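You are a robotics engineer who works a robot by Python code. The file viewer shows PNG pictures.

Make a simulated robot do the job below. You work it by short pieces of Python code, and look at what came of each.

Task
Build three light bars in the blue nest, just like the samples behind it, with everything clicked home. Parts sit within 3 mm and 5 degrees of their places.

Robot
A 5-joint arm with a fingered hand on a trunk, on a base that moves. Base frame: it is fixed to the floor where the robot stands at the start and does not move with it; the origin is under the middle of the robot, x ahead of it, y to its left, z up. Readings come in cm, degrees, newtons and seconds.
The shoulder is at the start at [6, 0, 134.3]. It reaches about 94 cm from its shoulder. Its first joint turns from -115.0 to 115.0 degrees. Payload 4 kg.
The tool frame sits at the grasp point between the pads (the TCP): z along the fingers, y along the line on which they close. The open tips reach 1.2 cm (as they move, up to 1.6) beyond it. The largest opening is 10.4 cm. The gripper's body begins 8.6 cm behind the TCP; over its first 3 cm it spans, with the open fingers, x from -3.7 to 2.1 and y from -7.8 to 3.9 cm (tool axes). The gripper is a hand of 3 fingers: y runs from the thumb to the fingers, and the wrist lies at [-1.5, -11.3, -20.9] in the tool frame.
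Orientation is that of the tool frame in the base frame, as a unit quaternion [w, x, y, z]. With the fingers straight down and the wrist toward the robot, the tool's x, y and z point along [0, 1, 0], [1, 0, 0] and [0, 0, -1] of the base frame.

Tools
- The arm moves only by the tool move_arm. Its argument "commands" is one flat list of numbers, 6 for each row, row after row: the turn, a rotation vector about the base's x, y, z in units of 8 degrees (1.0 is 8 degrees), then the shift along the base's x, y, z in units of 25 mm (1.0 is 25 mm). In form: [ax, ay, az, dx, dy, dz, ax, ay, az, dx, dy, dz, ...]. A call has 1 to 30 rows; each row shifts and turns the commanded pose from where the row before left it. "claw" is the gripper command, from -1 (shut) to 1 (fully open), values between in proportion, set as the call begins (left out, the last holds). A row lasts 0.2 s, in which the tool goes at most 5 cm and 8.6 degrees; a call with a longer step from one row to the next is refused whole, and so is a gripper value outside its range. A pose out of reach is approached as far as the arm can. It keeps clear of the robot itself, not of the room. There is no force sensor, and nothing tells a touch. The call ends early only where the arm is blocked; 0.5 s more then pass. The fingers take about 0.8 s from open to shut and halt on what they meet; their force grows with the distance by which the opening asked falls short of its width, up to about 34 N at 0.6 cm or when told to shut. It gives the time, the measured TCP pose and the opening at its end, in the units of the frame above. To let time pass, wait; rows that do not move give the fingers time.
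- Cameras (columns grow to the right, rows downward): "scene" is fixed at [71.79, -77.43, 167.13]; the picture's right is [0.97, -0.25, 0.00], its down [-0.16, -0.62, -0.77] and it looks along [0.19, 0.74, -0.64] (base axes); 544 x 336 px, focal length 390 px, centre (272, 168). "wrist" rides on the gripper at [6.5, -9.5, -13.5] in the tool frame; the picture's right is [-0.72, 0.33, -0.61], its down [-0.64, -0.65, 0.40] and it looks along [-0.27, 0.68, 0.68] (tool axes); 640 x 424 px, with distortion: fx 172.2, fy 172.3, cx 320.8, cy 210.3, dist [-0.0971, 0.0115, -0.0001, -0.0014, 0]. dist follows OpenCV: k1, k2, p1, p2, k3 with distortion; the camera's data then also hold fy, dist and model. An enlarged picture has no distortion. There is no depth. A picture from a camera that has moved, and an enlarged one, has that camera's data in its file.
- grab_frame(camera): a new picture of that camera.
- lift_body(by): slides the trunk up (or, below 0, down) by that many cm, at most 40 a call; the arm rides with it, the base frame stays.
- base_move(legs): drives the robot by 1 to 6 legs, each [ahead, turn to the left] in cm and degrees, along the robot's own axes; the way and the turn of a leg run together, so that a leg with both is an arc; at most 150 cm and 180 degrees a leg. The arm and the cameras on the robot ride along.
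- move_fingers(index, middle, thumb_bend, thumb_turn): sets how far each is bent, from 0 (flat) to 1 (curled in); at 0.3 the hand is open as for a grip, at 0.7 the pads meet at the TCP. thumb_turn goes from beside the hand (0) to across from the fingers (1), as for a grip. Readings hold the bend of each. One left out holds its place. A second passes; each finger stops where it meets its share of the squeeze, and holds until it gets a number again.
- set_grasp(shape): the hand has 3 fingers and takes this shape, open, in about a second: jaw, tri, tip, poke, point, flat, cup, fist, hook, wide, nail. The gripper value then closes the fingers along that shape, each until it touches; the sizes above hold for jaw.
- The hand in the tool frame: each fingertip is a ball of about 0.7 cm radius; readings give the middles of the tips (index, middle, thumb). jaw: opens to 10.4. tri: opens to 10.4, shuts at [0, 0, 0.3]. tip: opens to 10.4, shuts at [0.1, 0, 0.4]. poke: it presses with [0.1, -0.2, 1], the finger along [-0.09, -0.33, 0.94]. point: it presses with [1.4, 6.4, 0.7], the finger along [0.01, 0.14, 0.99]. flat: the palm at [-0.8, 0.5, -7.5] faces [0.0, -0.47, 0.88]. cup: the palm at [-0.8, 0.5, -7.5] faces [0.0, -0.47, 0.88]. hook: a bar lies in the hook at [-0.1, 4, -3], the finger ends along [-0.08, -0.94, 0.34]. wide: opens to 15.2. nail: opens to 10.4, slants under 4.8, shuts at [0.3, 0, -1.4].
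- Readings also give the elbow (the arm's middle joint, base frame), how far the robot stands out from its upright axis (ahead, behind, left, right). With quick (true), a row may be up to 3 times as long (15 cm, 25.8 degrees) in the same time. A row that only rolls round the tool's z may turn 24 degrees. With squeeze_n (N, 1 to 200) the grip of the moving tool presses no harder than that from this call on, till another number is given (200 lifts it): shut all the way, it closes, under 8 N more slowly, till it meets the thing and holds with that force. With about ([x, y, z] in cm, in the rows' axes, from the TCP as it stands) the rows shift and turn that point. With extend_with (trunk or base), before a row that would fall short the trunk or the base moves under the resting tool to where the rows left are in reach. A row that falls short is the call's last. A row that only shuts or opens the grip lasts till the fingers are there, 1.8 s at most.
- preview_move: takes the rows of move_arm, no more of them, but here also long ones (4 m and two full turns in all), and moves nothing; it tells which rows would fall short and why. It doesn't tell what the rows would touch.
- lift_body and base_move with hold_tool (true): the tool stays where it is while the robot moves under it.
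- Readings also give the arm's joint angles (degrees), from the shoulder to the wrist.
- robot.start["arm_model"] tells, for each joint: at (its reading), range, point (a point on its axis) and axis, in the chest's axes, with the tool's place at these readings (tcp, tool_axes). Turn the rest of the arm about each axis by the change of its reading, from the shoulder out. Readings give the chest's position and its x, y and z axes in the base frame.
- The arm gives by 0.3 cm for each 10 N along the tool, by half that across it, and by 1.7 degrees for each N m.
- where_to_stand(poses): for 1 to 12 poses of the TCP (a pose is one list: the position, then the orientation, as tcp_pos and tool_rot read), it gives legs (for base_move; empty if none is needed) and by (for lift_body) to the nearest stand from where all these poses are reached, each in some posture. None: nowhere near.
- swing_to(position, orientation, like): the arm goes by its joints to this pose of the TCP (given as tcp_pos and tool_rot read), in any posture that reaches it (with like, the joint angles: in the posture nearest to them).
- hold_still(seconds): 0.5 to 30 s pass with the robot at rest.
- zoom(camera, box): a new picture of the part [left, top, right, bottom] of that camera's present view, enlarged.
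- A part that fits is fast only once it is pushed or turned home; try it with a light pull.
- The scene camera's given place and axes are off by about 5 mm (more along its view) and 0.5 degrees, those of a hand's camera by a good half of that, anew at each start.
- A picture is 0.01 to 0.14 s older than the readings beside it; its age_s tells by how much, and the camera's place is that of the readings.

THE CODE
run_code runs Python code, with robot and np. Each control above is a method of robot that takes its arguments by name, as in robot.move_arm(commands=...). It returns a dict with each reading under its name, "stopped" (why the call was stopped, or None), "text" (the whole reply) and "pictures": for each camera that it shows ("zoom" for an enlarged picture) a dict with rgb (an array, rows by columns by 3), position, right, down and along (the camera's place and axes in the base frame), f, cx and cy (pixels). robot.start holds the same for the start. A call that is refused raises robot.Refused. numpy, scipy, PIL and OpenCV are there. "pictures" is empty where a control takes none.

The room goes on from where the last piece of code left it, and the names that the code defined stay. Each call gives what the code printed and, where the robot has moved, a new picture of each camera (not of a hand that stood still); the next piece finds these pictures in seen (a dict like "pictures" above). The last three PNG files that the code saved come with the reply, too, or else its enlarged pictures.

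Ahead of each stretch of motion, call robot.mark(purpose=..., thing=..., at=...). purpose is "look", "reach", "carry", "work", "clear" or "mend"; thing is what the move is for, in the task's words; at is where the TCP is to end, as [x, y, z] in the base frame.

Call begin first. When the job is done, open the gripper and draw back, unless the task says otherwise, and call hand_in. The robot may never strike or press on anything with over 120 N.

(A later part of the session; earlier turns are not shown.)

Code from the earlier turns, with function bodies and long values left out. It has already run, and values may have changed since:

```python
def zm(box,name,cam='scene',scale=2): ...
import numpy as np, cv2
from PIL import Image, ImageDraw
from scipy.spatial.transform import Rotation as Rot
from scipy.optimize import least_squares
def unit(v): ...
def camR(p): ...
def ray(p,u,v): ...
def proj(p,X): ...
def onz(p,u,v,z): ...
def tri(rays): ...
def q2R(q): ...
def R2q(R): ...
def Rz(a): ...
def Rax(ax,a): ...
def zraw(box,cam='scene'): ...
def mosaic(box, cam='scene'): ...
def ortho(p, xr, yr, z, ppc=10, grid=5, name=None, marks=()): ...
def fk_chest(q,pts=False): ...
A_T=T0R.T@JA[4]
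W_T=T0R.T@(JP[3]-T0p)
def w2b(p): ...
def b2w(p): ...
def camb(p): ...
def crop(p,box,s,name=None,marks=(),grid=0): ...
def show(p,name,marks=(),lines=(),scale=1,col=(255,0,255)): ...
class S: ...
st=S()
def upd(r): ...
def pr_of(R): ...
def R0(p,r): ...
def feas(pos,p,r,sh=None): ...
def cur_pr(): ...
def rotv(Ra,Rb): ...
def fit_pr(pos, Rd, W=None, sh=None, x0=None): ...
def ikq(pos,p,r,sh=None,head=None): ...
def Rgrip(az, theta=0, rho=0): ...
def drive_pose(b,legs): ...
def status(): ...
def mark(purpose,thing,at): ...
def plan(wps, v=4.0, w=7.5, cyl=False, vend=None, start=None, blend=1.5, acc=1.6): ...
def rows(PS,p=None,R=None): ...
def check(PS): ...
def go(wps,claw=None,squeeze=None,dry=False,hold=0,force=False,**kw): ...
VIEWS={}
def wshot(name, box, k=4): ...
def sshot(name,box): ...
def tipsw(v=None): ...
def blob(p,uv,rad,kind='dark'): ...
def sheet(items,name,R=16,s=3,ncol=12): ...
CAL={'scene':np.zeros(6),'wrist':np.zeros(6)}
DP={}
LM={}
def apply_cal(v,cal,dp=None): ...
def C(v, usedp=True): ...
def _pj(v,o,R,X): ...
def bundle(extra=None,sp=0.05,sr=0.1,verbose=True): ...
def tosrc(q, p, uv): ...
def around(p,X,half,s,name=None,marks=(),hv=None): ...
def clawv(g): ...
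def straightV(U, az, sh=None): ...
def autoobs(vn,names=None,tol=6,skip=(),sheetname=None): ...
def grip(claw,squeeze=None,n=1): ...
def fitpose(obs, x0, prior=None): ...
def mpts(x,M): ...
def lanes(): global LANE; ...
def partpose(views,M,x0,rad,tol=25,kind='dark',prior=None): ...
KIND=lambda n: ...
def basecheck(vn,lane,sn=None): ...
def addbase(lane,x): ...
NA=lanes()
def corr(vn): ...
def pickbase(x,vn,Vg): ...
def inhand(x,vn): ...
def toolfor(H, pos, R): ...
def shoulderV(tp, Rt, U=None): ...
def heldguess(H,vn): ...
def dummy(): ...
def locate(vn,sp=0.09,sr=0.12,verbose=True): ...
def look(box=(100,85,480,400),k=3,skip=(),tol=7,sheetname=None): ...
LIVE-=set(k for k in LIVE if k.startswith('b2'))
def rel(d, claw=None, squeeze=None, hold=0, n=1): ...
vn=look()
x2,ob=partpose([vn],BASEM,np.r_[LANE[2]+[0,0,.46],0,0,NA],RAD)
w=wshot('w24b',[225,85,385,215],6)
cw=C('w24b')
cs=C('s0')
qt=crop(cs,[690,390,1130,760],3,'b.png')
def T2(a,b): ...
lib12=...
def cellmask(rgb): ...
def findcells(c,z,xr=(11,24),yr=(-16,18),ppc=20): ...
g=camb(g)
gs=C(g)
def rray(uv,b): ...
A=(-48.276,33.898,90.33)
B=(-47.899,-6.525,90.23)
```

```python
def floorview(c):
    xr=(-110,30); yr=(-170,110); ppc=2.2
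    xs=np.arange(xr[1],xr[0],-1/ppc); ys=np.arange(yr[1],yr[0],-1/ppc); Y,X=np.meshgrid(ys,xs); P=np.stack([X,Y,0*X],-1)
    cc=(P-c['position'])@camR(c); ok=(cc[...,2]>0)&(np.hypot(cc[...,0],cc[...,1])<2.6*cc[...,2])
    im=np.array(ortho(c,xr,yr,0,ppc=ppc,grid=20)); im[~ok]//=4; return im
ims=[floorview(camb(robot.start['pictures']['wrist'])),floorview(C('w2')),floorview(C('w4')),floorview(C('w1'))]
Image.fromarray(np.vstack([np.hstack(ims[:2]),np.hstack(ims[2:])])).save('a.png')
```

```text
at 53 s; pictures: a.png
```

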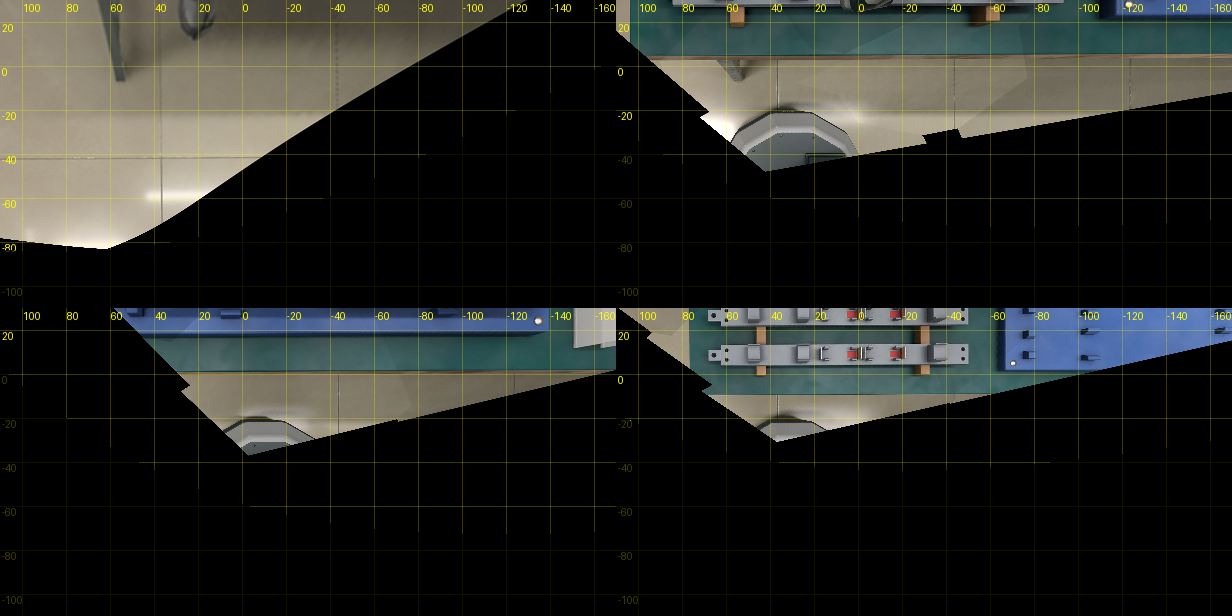

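```python
lib13=r'''
from scipy.ndimage import map_coordinates, gaussian_filter
def xR(x): return Rot.from_rotvec(np.radians(x[3:6])).as_matrix()
def Rx_(R): return np.degrees(Rot.from_matrix(R).as_rotvec())
def boxpts(d,z0=0): return np.array([[sx*d[0]/2,sy*d[1]/2,z0+sz*d[2]] for sx in(-1,1) for sy in(-1,1) for sz in(0,1)])
def boxlines(x,d,z0=0):
    P=x[:3]+boxpts(d,z0)@xR(x).T
    return [[P[i],P[j]] for i in range(8) for j in range(i+1,8) if bin(i^j).count('1')==1]
def hullsegs(c,x,V):
    uv=proj(c,x[:3]+V@xR(x).T); h=cv2.convexHull(uv.astype(np.float32),returnPoints=False)[:,0]
    return [(V[h[i]],V[h[(i+1)%len(h)]]) for i in range(len(h))]
def edgefit(cams,x0,segf,prior,rng=(.25,.12,.07),occl=None,step=.12,thr=4,verbose=True,trim=.12,ret=False):
    # segf(c,x)->model segments seen in c; search range in cm
    x=np.array(x0,float); x0=x.copy(); R0_=xR(x0)
    G=[c.setdefault('_g',gaussian_filter(c['rgb'].astype(np.float32),(1,1,0))) for c in cams]
    d=np.zeros(6)
    def pose(d): return np.r_[x0[:3]+d[:3],Rx_(xR(d)@R0_)]
    for rg in rng:
        ob=[]; x=pose(d); R=xR(x)
        for c,g in zip(cams,G):
            M=[];N=[];Q=[]
            for a,b in segf(c,x):
                L=np.linalg.norm(b-a)
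                if L<2*trim+.05: continue
                t=np.linspace(trim/L,1-trim/L,max(2,int(L/step))); m=a+t[:,None]*(b-a); X=x[:3]+m@R.T; uv=proj(c,X)
                e=uv[-1]-uv[0]
                if np.hypot(*e)<3: continue
                n=np.array([-e[1],e[0]])/np.hypot(*e)
                for mi,Xi,u in zip(m,X,uv):
                    if occl is not None and occl(c,Xi): continue
                    pp=c['f']/((Xi-c['position'])@c['along']); k=max(2.5,rg*pp); s=np.arange(-k,k+.01,.5); P=u+s[:,None]*n
                    if P.min()<2 or P[:,0].max()>g.shape[1]-3 or P[:,1].max()>g.shape[0]-3: continue
                    v=np.stack([map_coordinates(g[...,j],[P[:,1],P[:,0]],order=1) for j in range(3)],1); gr=np.linalg.norm(np.gradient(v,.5,axis=0),axis=1)
                    j=int(np.argmax(gr*(1-.3*(s/k)**2)))
                    if gr[j]<thr or j==0 or j==len(s)-1: continue
                    den=gr[j-1]-2*gr[j]+gr[j+1]; sj=s[j]+(.25*(gr[j-1]-gr[j+1])/den if den<-1e-6 else 0)
                    M.append(mi);N.append(n);Q.append(u+np.clip(sj,-k,k)*n)
            if M: ob.append((c,np.array(M),np.array(N),np.array(Q),max(.7,.02*pp)))
        def res(d):
            x=pose(d); R=xR(x)
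            return np.concatenate([((proj(c,x[:3]+M@R.T)-Q)*N).sum(1)/s for c,M,N,Q,s in ob]+[2*d/np.array(prior)])
        sol=least_squares(res,d,loss='cauchy',f_scale=1.5); d=sol.x
    x=pose(d)
    if verbose:
        f=sol.fun[:-6]; print('fit',x,'d',d,'n',[len(o[1]) for o in ob],'inl %.2f'%np.mean(np.abs(f)<2))
    return (x,ob) if ret else x
CAPD=np.array([.93,2.5,2.25])
capseg=lambda c,x: hullsegs(c,x,boxpts(CAPD))
def tile(items,name,H=420):
    ims=[im.resize((int(im.width*H/im.height),H),Image.BICUBIC) for im in items]; out=Image.new('RGB',(sum(i.width for i in ims),H)); u=0
    for i in ims: out.paste(i,(u,0)); u+=i.width
    out.save(name)
def patch(c,X,half,lines=(),marks=(),H=420):
    pp=c['f']/((np.array(X)-c['position'])@c['along']); h=half*pp; q=around(c,X,h,H/2/h); return show(q,None,marks,lines)
'''
open('lib13.py','w').write(lib13); exec(lib13)
cs=C('s0'); cw=C('w24b'); CAPS=[]
for i in range(6):
    x0=np.array([23.45,12.2-5.4*i,79.35,0,0,.2])
    x=edgefit([cs,cw] if i<3 else [cs],x0,capseg,[.3,.3,.1 if i<3 else .01,.1,.1,2]); CAPS.append(x)
tile([patch(c,CAPS[i][:3]+[0,0,1.1],2.4,boxlines(CAPS[i],CAPD)) for c,i in((cs,1),(cw,1),(cs,5))],'a.png')
```

```text
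fit [23.382 12.185 79.417 -0.01  -0.01  -0.862] d [-0.068 -0.015  0.067 -0.01  -0.01  -1.062] n [90, 74] inl 0.93
fit [23.406  6.785 79.422 -0.004 -0.008  0.438] d [-0.044 -0.015  0.072 -0.004 -0.008  0.238] n [90, 71] inl 0.86
fit [23.489  1.434 79.365  0.007 -0.011  1.541] d [ 0.039  0.034  0.015  0.007 -0.01   1.341] n [90, 78] inl 0.86
fit [23.475 -4.001 79.35  -0.003 -0.017 -0.465] d [ 0.025 -0.001 -0.    -0.003 -0.017 -0.665] n [90] inl 1.00
fit [23.498 -9.403 79.35  -0.003 -0.018 -0.399] d [ 0.048 -0.003 -0.    -0.003 -0.018 -0.599] n [89] inl 1.00
fit [ 23.518 -14.809  79.35   -0.002  -0.019  -0.245] d [ 0.068 -0.009 -0.    -0.002 -0.019 -0.445] n [90] inl 1.00
at 53 s; pictures: a.png
```

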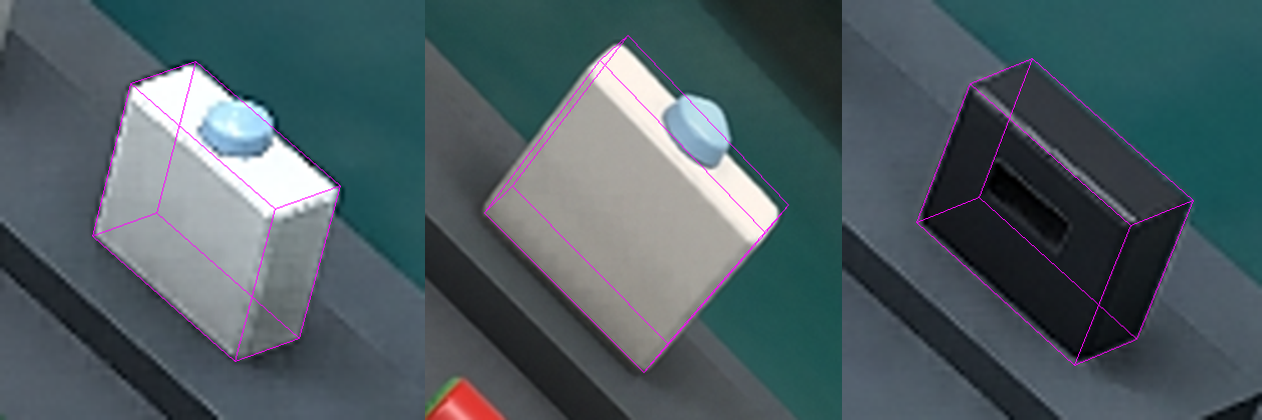

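```python
for D in ((.9,2.5,2.2),(.85,2.48,2.18),(.85,2.5,2.12),(.9,2.46,2.14)):
    CAPD[:]=D; tot=0
    for i in range(3):
        x,ob=edgefit([cs,cw],np.array([23.45,12.2-5.4*i,79.38,0,0,.2]),capseg,[.3,.3,.1,.1,.1,.3],ret=True,verbose=False)
        tot+=np.mean(np.concatenate([np.minimum(np.abs(((proj(c,x[:3]+M@xR(x).T)-Q)*N).sum(1)),2) for c,M,N,Q,s in ob]))
    print(D,tot/3,x)
dummy()
```

```text
(0.9, 2.5, 2.2) 0.5561041268993784 [23.487  1.433 79.361  0.02  -0.003  1.134]
(0.85, 2.48, 2.18) 0.5966476164529638 [23.487  1.443 79.364  0.043  0.011  1.813]
(0.85, 2.5, 2.12) 0.8269340814191214 [23.46   1.419 79.396  0.018  0.013  3.061]
(0.9, 2.46, 2.14) 0.563705264609865 [23.443  1.397 79.408  0.025  0.006  1.677]
at 53 s; pictures: a.png
```

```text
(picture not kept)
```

```python
CAPD[:]=(.9,2.48,2.19)
for i in range(6): CAPS[i]=np.array([23.45+0.0035*5.4*(i-2),12.2-5.4*i,79.38,0,0,.2])
def solve_theta(pos,az,rho=0,sh=None,rev=False):
    # lean about the closing line that the arm needs to close along azimuth az at pos
    def f(t):
        R=Rgrip(az,t[0],rho); a=R@A_T; w=np.asarray(pos)+R@W_T-(st.sh if sh is None else sh); return [(a[0]*w[1]-a[1]*w[0])/np.hypot(w[0],w[1])]
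    s=least_squares(f,[0.],bounds=(-70,70)); R=Rgrip(az,s.x[0],rho); pr,e=fit_pr(pos,R,sh=sh)
    return s.x[0],R,pr,e
def capgrip(x,h=1.5,sh=None):
    c=x[:3]+[0,0,h]; th,R,pr,e=solve_theta(c,x[5],sh=sh); tp=c-R@np.array([-.2,-.04,.36]); th,R,pr,e=solve_theta(tp,x[5],sh=sh); return tp,R,pr,th
tp,R,pr,th=capgrip(CAPS[5]); print(tp,pr,th,ikq(tp,*pr))
mark('reach','black end cap',tp)
go([(st.p+[0,0,3.4],53,0),(tp+[-3,1.6,4.2],*pr),(tp-R[:,2]*2.9,*pr)],v=3.5,blend=2,claw=clawv(3.0))
vn=look((130,85,480,400)); print(C(vn)['tp'],st.tips); show(C(vn),'a.png',tipsw(C(vn)),sum([boxlines(x,CAPD) for x in CAPS],[]),scale=.9)
```

```text
[ 23.546 -14.552  81.209] [ 52.307 -12.777] 7.766016169595671 (array([ 99.499,  65.208,  67.01 ,  10.089, -12.777]), np.float64(61.99871736092847))
go 9 rows: tcp [ 23.561 -14.086  83.88 ] err [ 0.017  0.074 -0.202] [-0.198  0.353  0.321] gap 2.85 stop None
["joints allow a turn about the tool's z of: [0.0, 0.0]"]
locate w25 0 pts dp [0. 0. 0. 0. 0. 0.] sd [0.09 0.09 0.09] rms None
[ 23.561 -14.086  83.88 ] [[ 0.59  2.17  0.5 ]
 [-1.08  2.23  0.37]
 [-0.03 -2.3   0.34]]
at 55 s; pictures: scene, wrist, a.png
```

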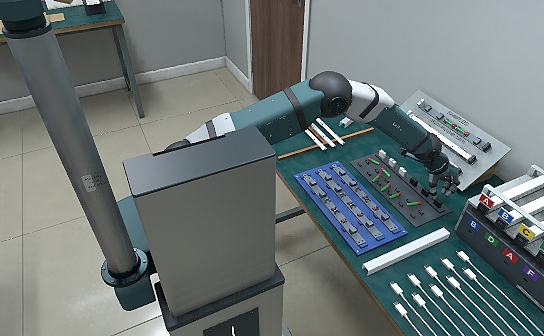

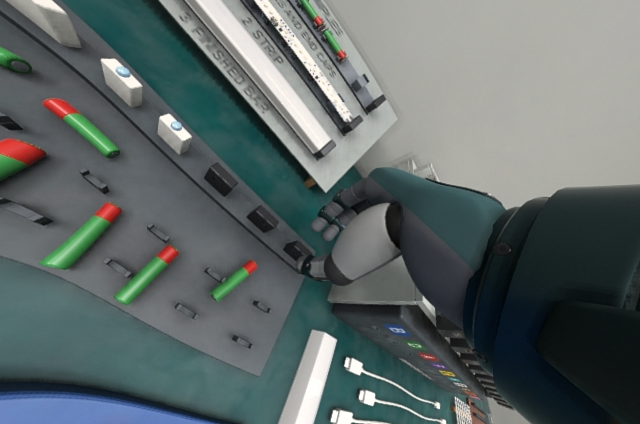

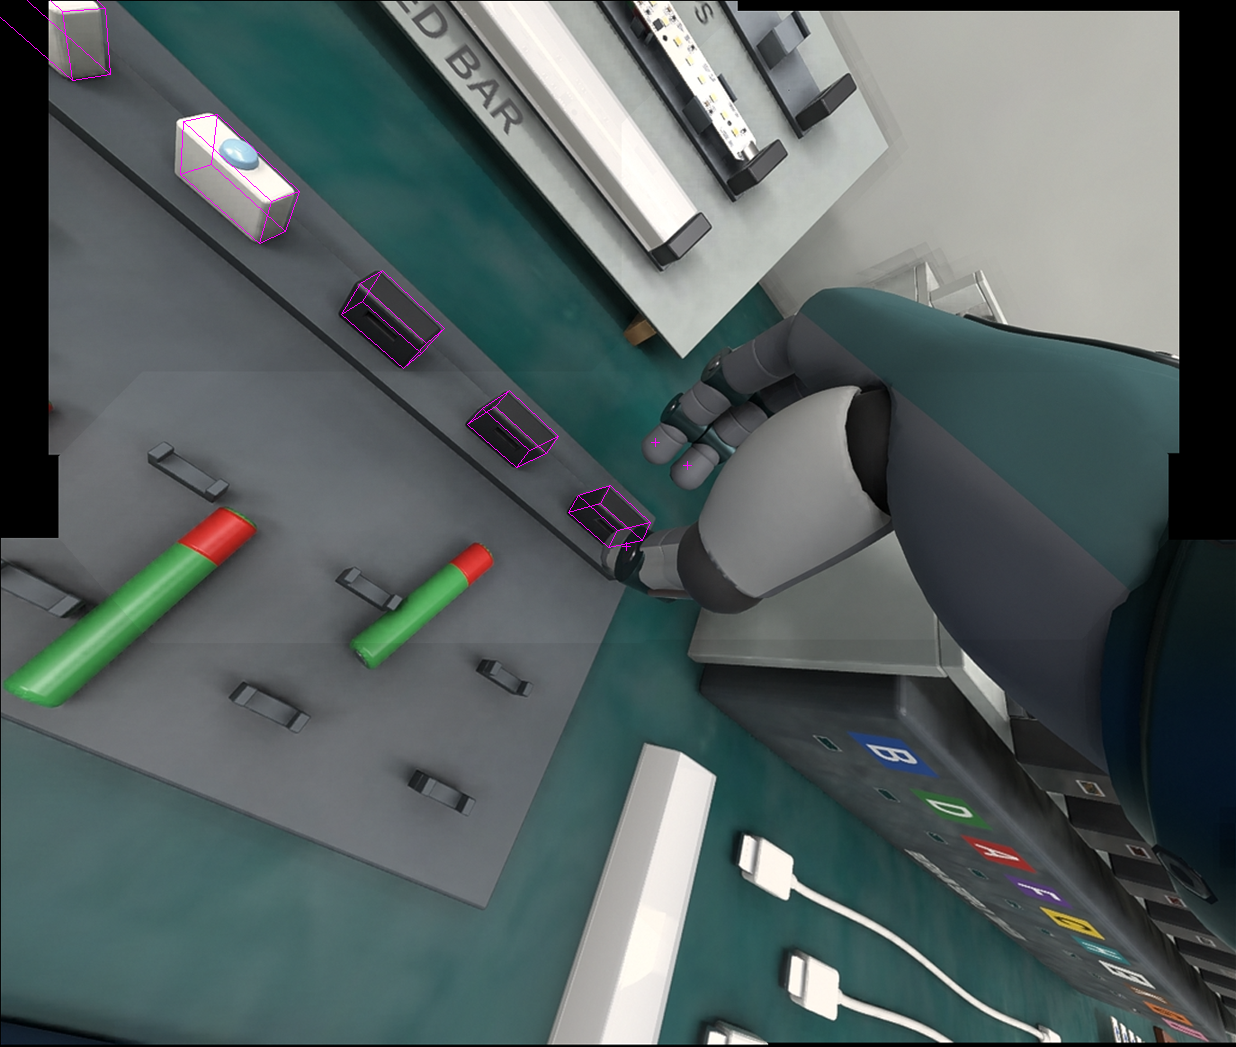

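```python
lib14=r'''
def locate_edges(vn,boxes,extra=(),verbose=True,views=None,occl=None):
    # camera correction from fixed boxes (pose x, dims)
    pose=VIEWS[vn].get('pose',vn); DP.pop(pose,None); cams=[C(v) for v in (views or [vn])]; o=cams[0]['tp']
    def segf(c,x):
        out=[]
        for xb,D in boxes:
            V=xb[:3]-o+boxpts(D)@xR(xb).T; out+=hullsegs(c,x,V)
        return out+[(a-o,b-o) for a,b in extra]
    x=edgefit(cams,np.r_[o,0,0,0],segf,[.2,.2,.2,.25,.25,.25],verbose=verbose,occl=occl)
    DP[pose]=np.r_[o-x[:3],-x[3:]]; return DP[pose]
'''
open('lib14.py','w').write(lib14); exec(lib14)
print(locate_edges(vn,[(CAPS[i],CAPD) for i in (2,3,4)]))
go([(tp-corr(vn),*pr)],v=1.3)
vn=look((170,110,400,300),k=4); print(locate_edges(vn,[(CAPS[i],CAPD) for i in (2,3,4)])); c=C(vn); print(c['tp']-tp,rotv(c['tR'],R))
s=sshot('s13',[405,160,495,215])
tile([patch(c,tp,3,boxlines(CAPS[5],CAPD),tipsw(c)),patch(C('s13'),tp,3,boxlines(CAPS[5],CAPD),tipsw(c))],'a.png',H=560)
```

```text
fit [ 23.444 -14.007  83.894  -0.015   0.323  -0.145] d [-0.117  0.079  0.014 -0.015  0.323 -0.145] n [270] inl 0.88
[ 0.117 -0.079 -0.014  0.015 -0.323  0.145]
go 3 rows: tcp [ 23.46  -14.596  81.11 ] err [ 0.031 -0.124 -0.113] [-0.098 -0.355 -0.108] gap 2.85 stop None
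["joints allow a turn about the tool's z of: [0.0, 0.0]"]
locate w26 0 pts dp [0. 0. 0. 0. 0. 0.] sd [0.09 0.09 0.09] rms None
fit [ 23.404 -14.519  81.087  -0.607   0.425  -0.449] d [-0.056  0.077 -0.023 -0.607  0.425 -0.449] n [215] inl 0.83
[ 0.056 -0.077  0.023  0.607 -0.425  0.449]
[-0.03  -0.121 -0.076] [ 0.517 -0.782  0.39 ]
at 56 s; pictures: scene, wrist, a.png
```

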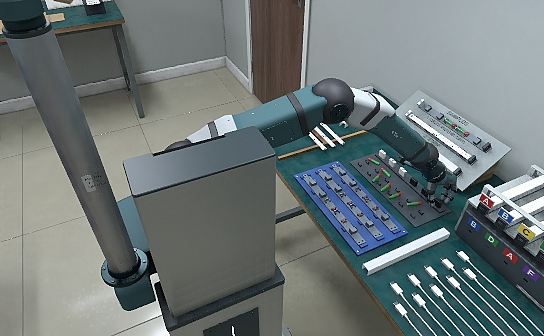

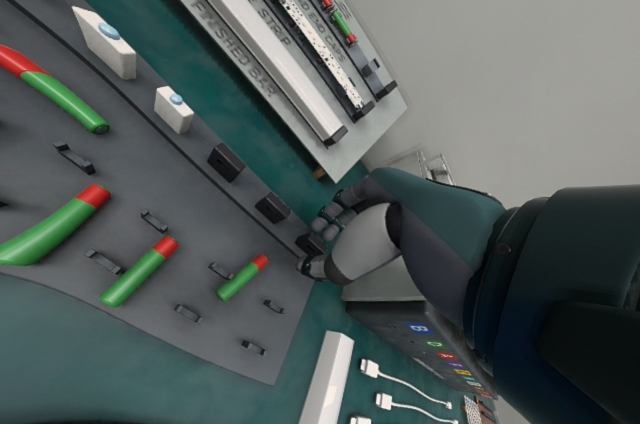

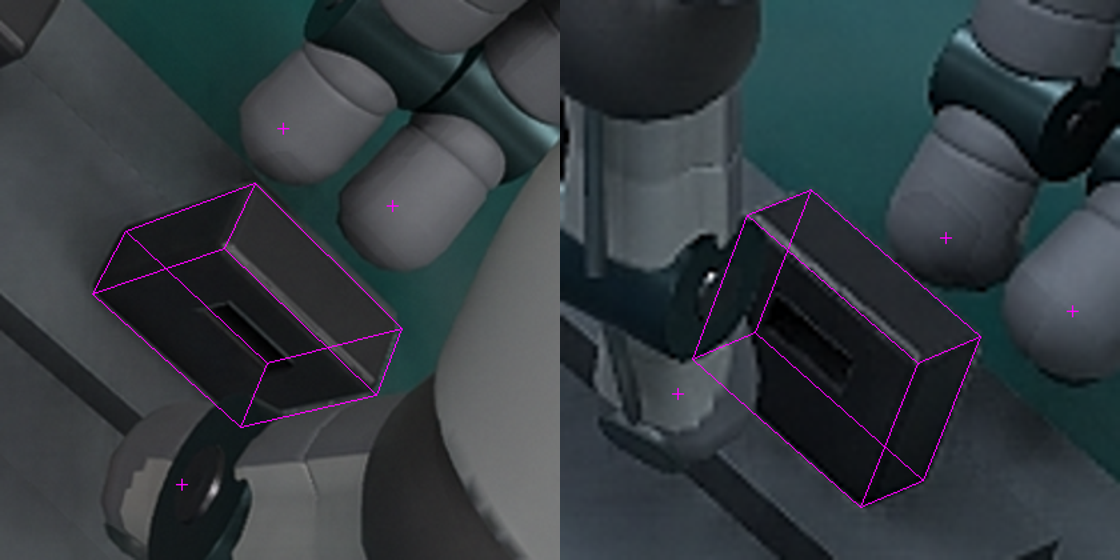

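```python
grip(-1,18)
mark('carry','black end cap',[5.4,-16.3,81.3])
go([(st.p+[0,0,3.5],*pr)],v=1.4)
vn=look((255,190,361,260),k=6); wshot(vn+'b',[255,225,361,295],6)['pose']=vn
wshot(vn,[260,200,370,290],6); c=C(vn); s=sshot('s14',[405,150,495,205])
x0=np.r_[CAPS[5][:3]+[0,0,3.5],0,0,.2]; print(st.tips)
tile([patch(c,st.p+[0,0,-.6],2.6,boxlines(x0,CAPD),tipsw(c)),patch(C('s14'),st.p+[0,0,-.6],2.6,boxlines(x0,CAPD),tipsw(c))],'a.png',H=560)
```

```text
grip: tcp [ 23.472 -14.588  81.11 ] gap 0.39 tips [[0.72, 0.87, 0.42], [-1.21, 0.82, 0.4], [0.04, -1.01, 0.28]] None t 57.6
go 3 rows: tcp [ 23.489 -14.449  84.77 ] err [0.018 0.139 0.16 ] [ 0.271  0.096 -0.054] gap 0.38 stop None
["joints allow a turn about the tool's z of: [0.0, 0.0]"]
locate w27 0 pts dp [0. 0. 0. 0. 0. 0.] sd [0.09 0.09 0.09] rms None
[[ 0.72  0.87  0.42]
 [-1.06  0.96  0.37]
 [ 0.04 -1.01  0.28]]
at 59 s; pictures: scene, wrist, a.png
```

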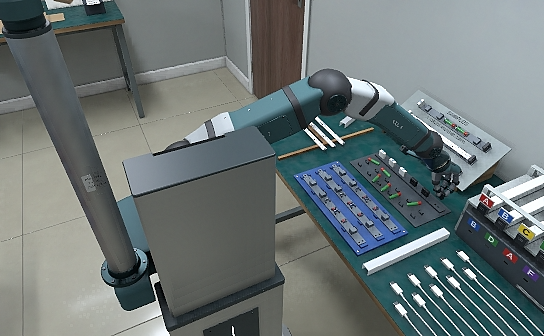

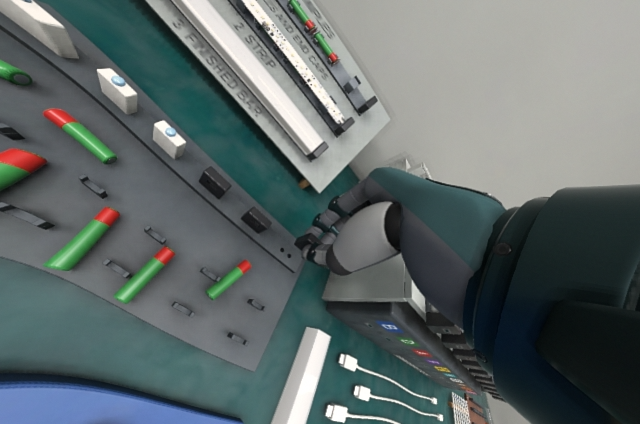

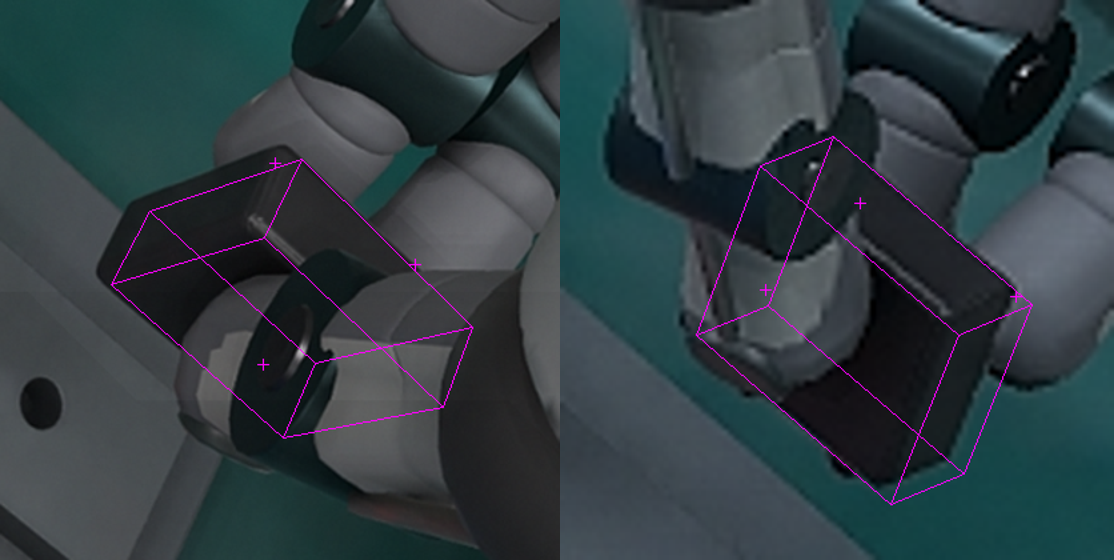

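```python
lib15=r'''
def segdist(p0,p1,q0,q1):
    u=p1-p0; v=q1-q0; w=p0-q0; a,b,c,d,e=u@u,u@v,v@v,u@w,v@w; D=a*c-b*b
    s=np.clip((b*e-c*d)/D,0,1) if D>1e-9 else 0.; t=np.clip((b*s+e)/c,0,1); s=np.clip((b*t-d)/a,0,1)
    return np.linalg.norm(w+s*u-t*v)
FING={'jaw':([(0,1.0,-1.4),(0,2.2,-3.6)],[(0,-.6,-1.7),(0,-1.9,-5.)])}
def capsules(c):
    f,t=FING[c.get('shape','jaw')]; out=[]; T=lambda p:c['tp']+c['tR']@np.array(p)
    for k in (0,1):
        p=c['tips'][k]; out+=[(T(p),T(p+f[0]),.8),(T(p+f[0]),T(p+f[1]),1.0)]
    p=c['tips'][2]; out+=[(T(p+[0,0,.15]),T(p+t[0]),.95),(T(p+t[0]),T(p+t[1]),1.25),(T(p+t[1]),T([0,-5,-10]),2.0)]
    return out
def fingocc(c,X):
    if '_caps' not in c: c['_caps']=capsules(c)
    o=c['position']; e=X+unit(o-X)*.45
    return any(segdist(o,e,a,b)<r for a,b,r in c['_caps'])
def showfit(cams,obs,x,D,name,half=2.4,H=520,ctr=(0,0,1.1),marks=()):
    ims=[]
    for c in cams:
        X=x[:3]+xR(x)@np.array(ctr); pp=c['f']/((X-c['position'])@c['along']); h=half*pp; q=around(c,X,h,H/2/h)
        q['rgb']=(255*(q['rgb']/255.)**.65).astype(np.uint8); im=show(q,None,marks,boxlines(x,D) if D is not None else ()); d=ImageDraw.Draw(im)
        for o in obs:
            if o[0] is c:
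                for u in o[3]:
                    w=(u-[c['cx'],c['cy']])*q['f']/c['f']+[q['cx'],q['cy']]; d.ellipse([w[0]-1.5,w[1]-1.5,w[0]+1.5,w[1]+1.5],fill=(255,255,0))
        ims.append(im)
    tile(ims,name,H)
'''
open('lib15.py','w').write(lib15); exec(lib15)
DP.pop(vn,None); cams=[C(vn),C('s14')]
x,ob=edgefit(cams,x0+[0,.15,.1,0,0,0],capseg,[.4,.4,.4,4,4,4],occl=fingocc,thr=1.5,step=.08,ret=True,rng=(.25,.15,.08,.06))
showfit(cams,ob,x,CAPD,'a.png'); H=inhand(x,vn); print(H[0],Rx_(H[1]@(R.T).T))
```

```text
fit [ 23.477 -14.581  82.867  -0.201   2.261   1.343] d [-0.03   0.069 -0.113 -0.205  2.261  1.143] n [62, 71] inl 0.98
[ 0.118 -0.009  1.904] [ 1.958 -0.474 -1.705]
at 59 s; pictures: a.png
```

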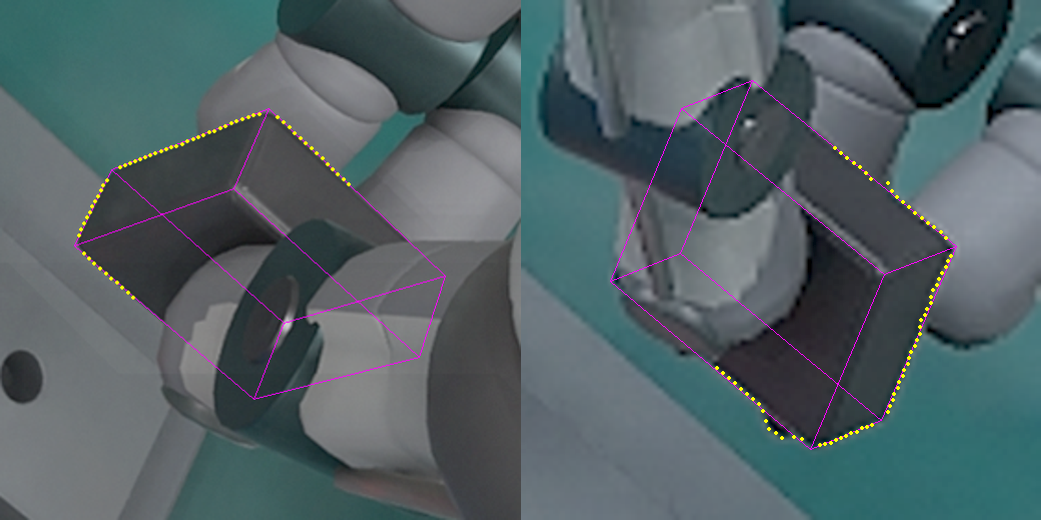

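```python
c2=C('w2')
for uv in ((385,1330),(575,1392),(320,1425),(348,1122),(515,1187)):
    for z in (24,28): X=onz(c2,*uv,z); print(uv,z,Rz(90.33).T@(X-[-48.276,33.898,0]))
def capseat(lane,end):
    a,b=LM['bN%d%s1'%(lane,end)],LM['bN%d%s2'%(lane,end)]; return (a+b)/2
def standfor(tp,Rt,Ush,head):
    V=shoulderV(tp,Rt,Ush); h=np.radians(head); return np.array([Ush-6*np.cos(h),V-6*np.sin(h),head]),np.array([Ush,V,st.sh[2]])
seat=capseat(2,'R'); print(seat,capseat(1,'R'),capseat(0,'R'))
tp,Rt=toolfor(H,seat,Rz(90+NA)); a=Rt@A_T; print(tp,np.degrees(np.arctan2(a[1],a[0])))
for Ush in (-8,-10,-12,-14):
    b,sh=standfor(tp,Rt,Ush,15); pr,e=fit_pr(tp,Rt,sh=sh); print(b,sh,pr,ikq(tp,*pr,sh=sh,head=15))
```

```text
(385, 1330) 24 [ -4.21  -14.221  24.   ]
(385, 1330) 28 [ -3.226 -15.167  28.   ]
(575, 1392) 24 [-17.417 -14.177  24.   ]
(575, 1392) 28 [-15.707 -15.125  28.   ]
(320, 1425) 24 [ -3.907 -10.517  24.   ]
(320, 1425) 28 [ -2.94  -11.666  28.   ]
(348, 1122) 24 [  5.135 -21.278  24.   ]
(348, 1122) 28 [  5.604 -21.835  28.   ]
(515, 1187) 24 [ -6.7   -21.345  24.   ]
(515, 1187) 28 [ -5.579 -21.899  28.   ]
[  5.318 -16.283  79.502] [ -0.403 -16.326  79.526] [ -6.212 -16.279  79.514]
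[  5.193 -16.343  81.404] 79.87791088188108
[-13.796 -96.25   15.   ] [ -8.    -94.698 112.35 ] [ 50.256 -11.409] (array([-64.875,  79.607,  37.634,  23.016, -11.409]), np.float64(68.10193764738374))
[ -15.796 -107.453   15.   ] [ -10.   -105.9   112.35] [ 50.256 -11.409] (None, np.float64(79.36648627852203))
[ -17.796 -118.656   15.   ] [ -12.    -117.103  112.35 ] [ 50.256 -11.409] (None, np.float64(90.6598870650243))
[ -19.796 -129.859   15.   ] [ -14.    -128.306  112.35 ] [ 50.256 -11.408] (None, np.float64(101.9725543712426))
at 59 s; pictures: none, as the robot has not moved
```

```python
lib16=r'''
from scipy.optimize import minimize
def pathpts(b,legs,n=10):
    out=[np.array(b,float)]
    for a,t in legs:
        b0=out[-1]
        for k in range(1,n+1): out.append(drive_pose(b0,[(a*k/n,t*k/n)]))
    return np.array(out)
def body(P,xy):
    h=np.radians(P[:,2]); return np.c_[P[:,0]+xy[0]*np.cos(h)-xy[1]*np.sin(h),P[:,1]+xy[0]*np.sin(h)+xy[1]*np.cos(h)]
def tabledist(Q):
    du=-12.75-Q[:,0]; dv=Q[:,1]-58.5
    return np.where((du>0)&(dv>0),np.hypot(du,dv),np.maximum(du,dv))
def margins(P):
    col=np.min([tabledist(body(P,c)) for c in((-3,14.3),(-3,-14.3),(-15,14.3),(-15,-14.3),(-3,0),(-9,14.3),(-9,-14.3))],0)
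    mast=np.linalg.norm(body(P,(-6.4,17.2))-[-59.7,-68.6],axis=1)
    leg=np.hypot(np.clip(-9.5-P[:,0],0,None)+np.clip(P[:,0]-52,0,None),np.clip(np.abs(P[:,1]-53)-2.5,0,None))-32.6
    return col,mast,leg
def planlegs(goal,inits,start=None,mcol=4.0,mmast=10,mleg=3.0):
    b=st.base if start is None else np.array(start,float); best=None
    for L0 in inits:
        def cost(x): L=x.reshape(-1,2); return np.sum(np.sqrt((L[:,0]/20)**2+(L[:,1]/45)**2+1e-4))
        def eq(x): return (drive_pose(b,x.reshape(-1,2))-goal)*[1,1,.5]
        def iq(x): c,m,l=margins(pathpts(b,x.reshape(-1,2),8)[1:]); return np.r_[c-mcol,m-mmast,l-mleg]
        s=minimize(cost,np.ravel(L0).astype(float),constraints=[{'type':'eq','fun':eq},{'type':'ineq','fun':iq}],method='SLSQP',options={'maxiter':300})
        if np.abs(eq(s.x)).max()<.05 and iq(s.x).min()>-.1 and (best is None or s.fun<best.fun): best=s
    if best is None: print('no path'); return None
    L=[[round(float(a),2),round(float(t),2)] for a,t in best.x.reshape(-1,2) if abs(a)>.15 or abs(t)>.3]
    print('legs',L,'cost %.1f'%(best.fun+len(L)*.5),'margins',[round(m.min(),1) for m in margins(pathpts(b,L))]); return L
def drive(L):
    g=drive_pose(st.base,L); upd(robot.base_move(legs=L)); print('drive: base',st.base,'err',st.base-g,'sh',st.sh,'t',st.r['clock'],st.r['stopped'],[l for l in st.r['text'].split('\n') if 'short' in l or 'bump' in l])
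def polar(r,az,z): return np.array([st.sh[0]+r*np.cos(np.radians(az)),st.sh[1]+r*np.sin(np.radians(az)),z])
'''
open('lib16.py','w').write(lib16); exec(lib16)
seat=capseat(1,'R'); tp,Rt=toolfor(H,seat,Rz(90+NA))
b,sh=standfor(tp,Rt,-11.5,10); pr,e=fit_pr(tp,Rt,sh=sh); print(b,sh,pr,ikq(tp,*pr,sh=sh,head=10))
L=planlegs(b,[[(-35,35),(-50,-35),(18,-80)],[(-10,35),(-70,-10),(18,-105)]])
L2=planlegs(b,[[(-85,20),(20,-100)]],mmast=0)
dummy()
```

```text
[-17.409 -83.339  10.   ] [-11.5   -82.297 112.35 ] [ 50.256 -11.409] (array([-69.875,  56.43 ,  86.603,  -2.776, -11.409]), np.float64(55.64123051134242))
legs [[-32.74, 27.08], [-60.59, -41.09], [24.98, -65.52]] cost 8.3 margins [np.float64(3.9), np.float64(9.9), np.float64(38.3)]
legs [[-103.22, 16.32], [36.49, -95.85]] cost 9.0 margins [np.float64(4.0), np.float64(1.6), np.float64(38.3)]
at 59 s; pictures: a.png
```

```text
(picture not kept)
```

```python
mark('carry','black end cap',tp)
go([(polar(60,10,90),*pr),(polar(46,60,91),*pr),(polar(46,st.base[2]+68,91),*pr)],cyl=True,v=4.8,w=8.3,blend=8)
drive(L); status()
```

```text
go 34 rows: tcp [-90.657  14.946  90.79 ] err [-0.118  0.033 -0.21 ] [-0.073  0.51  -0.236] gap 0.44 stop None
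["joints allow a turn about the tool's z of: [0.0, 0.0]"]
drive: base [-16.377 -82.184  11.03 ] err [1.033 1.157 1.03 ] sh [-10.334 -80.918 112.33 ] t 75.0 None []
tcp [ -1.458 -35.714  90.93 ] pr [ 50.  -11.2] q [-67.   22.1 134.3 -16.4 -11.2] gap 0.36 base [-16.377 -82.184  11.03 ] sh [-10.334 -80.918 112.33 ] t 75.0 stopped None
at 75 s; pictures: scene, wrist
```

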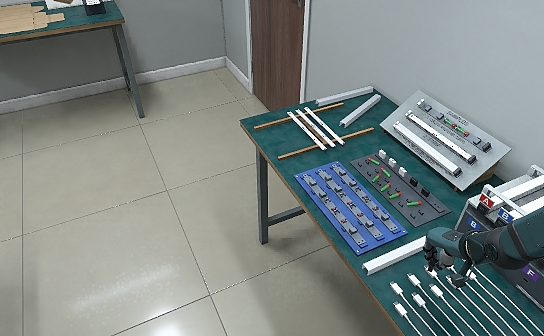

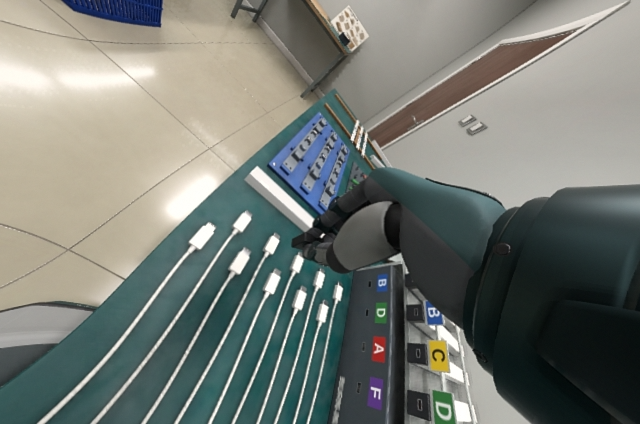

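```python
vn=look((235,95,400,235),k=6,sheetname='b.png')
wshot(vn+'h',[260,200,370,290],6)['pose']=vn; c=C(vn+'h'); s=sshot('s15',[395,235,485,291]); cams=[c,C('s15')]
x0=heldguess(H,vn)
showfit(cams,[],x0,CAPD,'a.png',half=2.8); print(st.tips)
```

```text
locate w28 13 pts dp [-0.02  -0.259 -0.047  0.003 -0.04   0.021] sd [0.021 0.034 0.036] rms 0.56
[[ 0.64  0.73  0.48]
 [-1.05  0.88  0.32]
 [-0.02 -0.88  0.36]]
at 75 s; pictures: b.png, a.png
```

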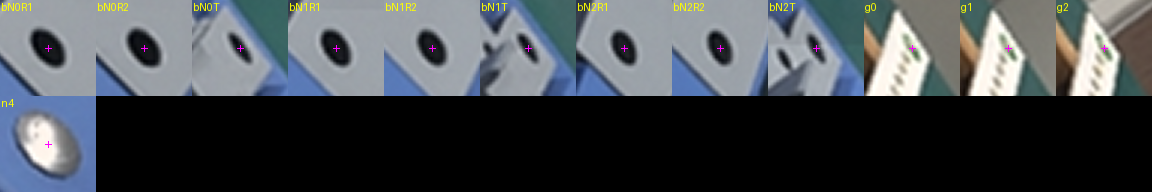

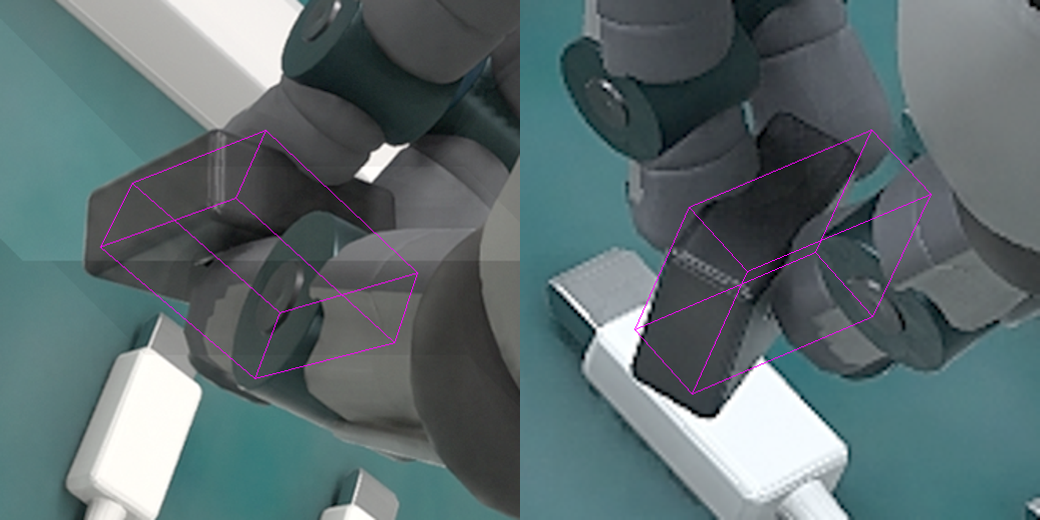

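```python
src=open('lib15.py').read().replace("    ims=[]\n    for c in cams:","    ims=[]; PQ.clear()\n    for c in cams:").replace("        ims.append(im)","        ims.append(im); PQ.append(q)"); src='PQ=[]\n'+src; open('lib15.py','w').write(src); exec(src)
showfit(cams,[],x0,CAPD,'a.png',half=2.8)
a,b_,h=.45,1.24,2.19
ob=[(PQ[0],m,np.array(u,float),4) for m,u in (((a,b_,h),(218,130)),((-a,b_,h),(217,207)),((a,b_,0),(90,197)),((-a,b_,0),(85,270)),((a,-b_,h),(393,195)))]
ob+=[(PQ[1],m,np.array(u,float)-[520,0],4) for m,u in (((a,b_,h),(672,255)),((-a,b_,h),(752,295)),((a,b_,0),(633,372)),((-a,b_,0),(712,417)),((a,-b_,h),(790,113)),((-a,-b_,h),(858,153)))]
x=fitpose(ob,x0)
x,ob=edgefit(cams,x,capseg,[.4,.4,.4,4,4,4],occl=fingocc,thr=1.5,step=.08,ret=True,rng=(.12,.08,.06))
showfit(cams,ob,x,CAPD,'a.png',half=2.8); H=inhand(x,vn); print(H[0],H[1]); print(Rot.from_matrix(xR(x)).as_euler('ZYX',degrees=True)); print(H[0]+H[1]@[0,0,1.5])
```

```text
pose [ -1.63  -35.834  88.971  -4.551   0.279 109.274] sd [0.052 0.044 0.069 0.854 1.005 0.721] rms 0.74
fit [ -1.608 -35.788  88.884  -4.578   1.009 109.512] d [ 0.022  0.045 -0.087 -0.526  0.349  0.22 ] n [67, 89] inl 0.94
[0.391 0.097 1.971] [[ 0.398  0.914 -0.075]
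 [ 0.916 -0.392  0.088]
 [ 0.051 -0.104 -0.993]]
[109.513   3.692  -1.554]
[0.279 0.229 0.481]
at 75 s; pictures: a.png
```

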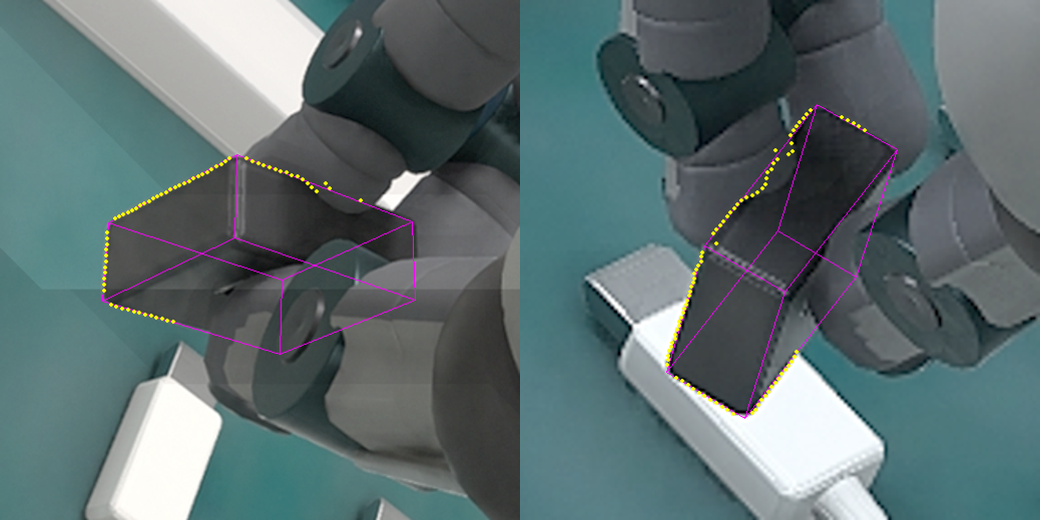

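```python
autoobs('s15',['n3','n4'],tol=3); bundle(sp=0.1,sr=0.12,verbose=False); print(CAL,DP[vn])
seat=capseat(2,'R'); tp,Rt=toolfor(H,seat,Rz(90+NA)); a=Rt@A_T; print(tp,np.degrees(np.arctan2(a[1],a[0])))
def legs1(tp,Rt,legs0,free):
    # adjust the free entries of legs0 so that the shoulder lands on the needed line
    a=Rt@A_T; w=tp+Rt@W_T; n=unit([-a[1],a[0]])
    def sh_of(L): b=drive_pose(st.base,L); return b[:2]+6*np.array([np.cos(np.radians(b[2])),np.sin(np.radians(b[2]))])+(st.sh[:2]-body(st.base[None],(6,0))[0]),b
    def mk(x): L=np.array(legs0,float); L[free]=x[0]; return L
    s=least_squares(lambda x:[(sh_of(mk(x))[0]-w[:2])@n],[np.array(legs0,float)[free]]); L=mk(s.x); sh,b=sh_of(L); sh=np.r_[sh,st.sh[2]]
    pr,e=fit_pr(tp,Rt,sh=sh); print('legs',L.round(2).tolist(),'base',b,'sh',sh,'pr',pr,'ik',ikq(tp,*pr,sh=sh,head=b[2]),'margins',[round(m.min(),1) for m in margins(pathpts(st.base,L))])
    return L.round(2).tolist()
for t in (0,-15,-30): legs1(tp,Rt,[[-20,t]],(0,0))
dummy()
```

```text
{'scene': array([ 0.143,  0.072, -0.529, -0.292,  0.111,  0.094]), 'wrist': array([-0.11 ,  0.237,  0.234,  0.103, -0.07 ,  0.173])} [-0.009 -0.075  0.004  0.003 -0.06   0.018]
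[  5.378 -16.492  81.526] 61.90728388660774
legs [[-19.81, 0.0]] base [-35.824 -85.975  11.03 ] sh [-29.781 -84.709 112.33 ] pr [47.74  -6.423] ik (array([-50.874,  70.6  ,  57.   ,  10.14 ,  -6.423]), np.float64(64.5590925412832)) margins [np.float64(3.8), np.float64(14.4), np.float64(100.3)]
legs [[-19.07, -15.0]] base [-35.357 -83.355  -3.97 ] sh [-29.217 -83.652 112.33 ] pr [47.74  -6.423] ik (array([-65.874,  68.296,  61.849,   7.595,  -6.423]), np.float64(63.37906009915669)) margins [np.float64(3.8), np.float64(19.4), np.float64(100.3)]
legs [[-18.44, -30.0]] base [-34.566 -80.922 -18.97 ] sh [-28.738 -82.754 112.33 ] pr [47.74  -6.423] ik (array([-80.874,  66.509,  65.643,   5.588,  -6.423]), np.float64(62.37652666095771)) margins [np.float64(3.8), np.float64(25.4), np.float64(100.3)]
at 75 s; pictures: a.png
```

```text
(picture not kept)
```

```python
mark('mend','black end cap',tp)
drive([[-19.8,0]])
pr,e=fit_pr(tp,Rt,W=[2,2,1]); print(pr,e)
mark('carry','black end cap',tp)
go([(tp+[-4,-6,5],*pr),(tp+[0,0,1.5],*pr)],v=3.5,blend=3)
def capview(H,half=2.4,name='a.png',prior=[.4,.4,.4,4,4,4],marks=(),rng=(.22,.12,.08,.06),x0=None,sbox=None):
    vn=look((190,110,420,330),k=4)
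    wshot(vn+'h',[255,195,361,285],6)['pose']=vn; c=C(vn+'h')
    u,v=proj(gs,st.p); sn='s'+vn; sshot(sn,[int(u)-44,int(v)-27,int(u)+44,int(v)+27]); cs=C(sn); cs['tp']=c['tp']; cs['tR']=c['tR']; cams=[c,cs]
    x,ob=edgefit(cams,heldguess(H,vn) if x0 is None else x0,capseg,prior,occl=fingocc,thr=1.5,step=.08,ret=True,rng=rng)
    showfit(cams,ob,x,CAPD,name,half=half,marks=marks,ctr=(0,0,.6)); print('euler',Rot.from_matrix(xR(x)).as_euler('ZYX',degrees=True),'tips',st.tips.tolist()); return x,vn
x,vn=capview(H,marks=[LM['bN2R1'],LM['bN2R2']],half=2.8); print(x[:3]-seat); H=inhand(x,vn); print(H[0])
```

```text
drive: base [-35.58  -85.883  10.93 ] err [ 0.231  0.09  -0.1  ] sh [-29.696 -84.614 112.392] t 76.8 None []
[47.74 -6.42] [0.004 0.007 0.026]
go 12 rows: tcp [  5.56  -16.464  83.08 ] err [0.182 0.028 0.054] [-0.164 -0.084  0.11 ] gap 0.42 stop None
["joints allow a turn about the tool's z of: [0.0, 0.0]"]
locate w29 10 pts dp [ 0.013 -0.025  0.041 -0.014 -0.057 -0.076] sd [0.014 0.015 0.033] rms 1.65
dropped ['bN2L2', 'n2']
locate w29 8 pts dp [ 0.009 -0.031  0.053 -0.    -0.019 -0.061] sd [0.014 0.015 0.033] rms 0.9
fit [  5.537 -16.322  81.226  -2.932   1.531  84.68 ] d [ 0.081 -0.166  0.073 -2.71  -0.822 -5.574] n [36, 53] inl 0.78
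euler [84.676  2.832 -1.036] tips [[0.45, 0.77, 0.35], [-1.14, 0.8, 0.26], [0.08, -0.84, 0.22]]
[ 0.275 -0.175  1.679]
[ 0.246 -0.018  1.899]
at 80 s; pictures: scene, wrist, a.png
```

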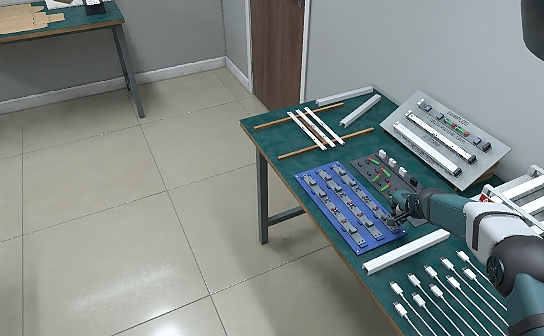

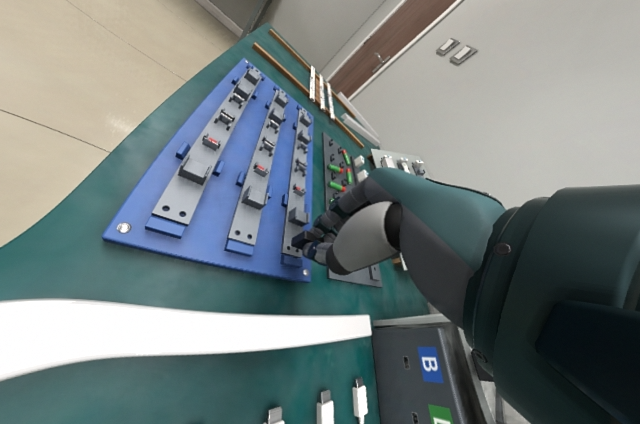

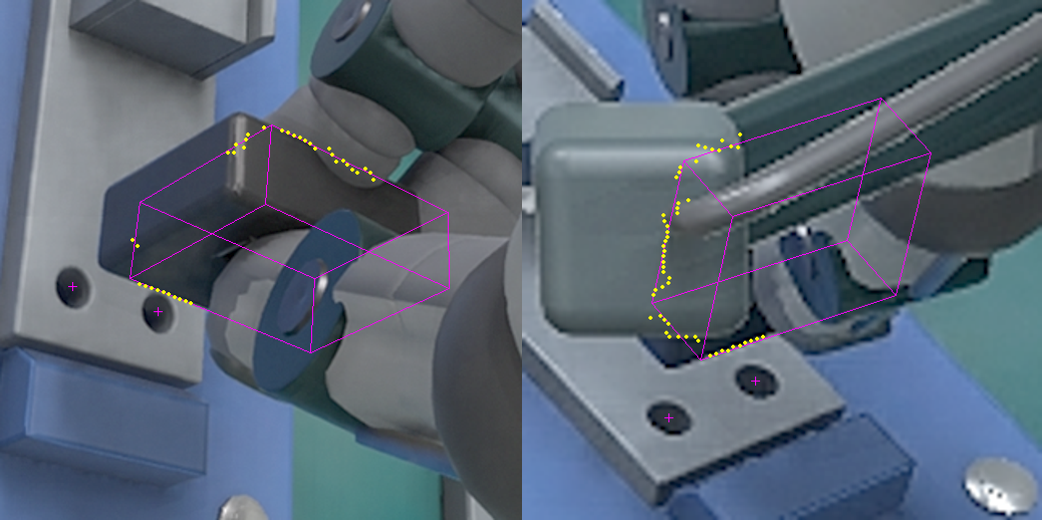

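```python
ob=[(PQ[0],m,np.array(u,float),3) for m,u in (((a_,b_,h),u_) for a_,u_ in ((.45,(238,112)),(-.45,(236,194))))]
ob+=[(PQ[0],m,np.array(u,float),3) for m,u in (((.45,b_,0),(104,189)),((-.45,b_,0),(97,267)),((.45,-b_,h),(420,196)))]
ob+=[(PQ[1],m,np.array(u,float)-[521,0],3) for m,u in (((.45,b_,0),(636,336)),((-.45,b_,0),(668,369)))]
x=fitpose(ob,x)
cams=[C(vn+'h'),C('s'+vn)]
def camocc(c,X):
    if fingocc(c,X): return True
    if c['cam']=='scene':
        T=lambda p:c['tp']+c['tR']@np.array(p,float); o=c['position']
        return segdist(o,X,T([6.3,-8.9,-12.9]),T([7,-10.7,-14.7]))<2.0 or segdist(o,X,T([7,-10.7,-14.7]),T([1,-9,-18]))<1.3
    return False
x,ob=edgefit(cams,x,capseg,[.3,.3,.3,3,3,3],occl=camocc,thr=1.5,step=.08,ret=True,rng=(.1,.07,.05))
showfit(cams,ob,x,CAPD,'a.png',half=2.8,ctr=(0,0,.6)); print('euler',Rot.from_matrix(xR(x)).as_euler('ZYX',degrees=True)); H=inhand(x,vn); seat=capseat(2,'R'); print(H[0],x[:3]-seat)
```

```text
pose [  5.18  -16.308  81.132  -3.671   3.602  85.686] sd [0.102 0.078 0.134 0.722 0.967 0.877] rms 2.07
fit [  5.13  -16.243  81.136  -2.332   3.282  86.486] d [-0.05   0.065  0.004  1.098  0.645  0.753] n [72] inl 0.99
euler [86.534  3.62   0.501]
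[ 0.656 -0.111  1.95 ] [-0.132 -0.096  1.589]
at 80 s; pictures: a.png
```

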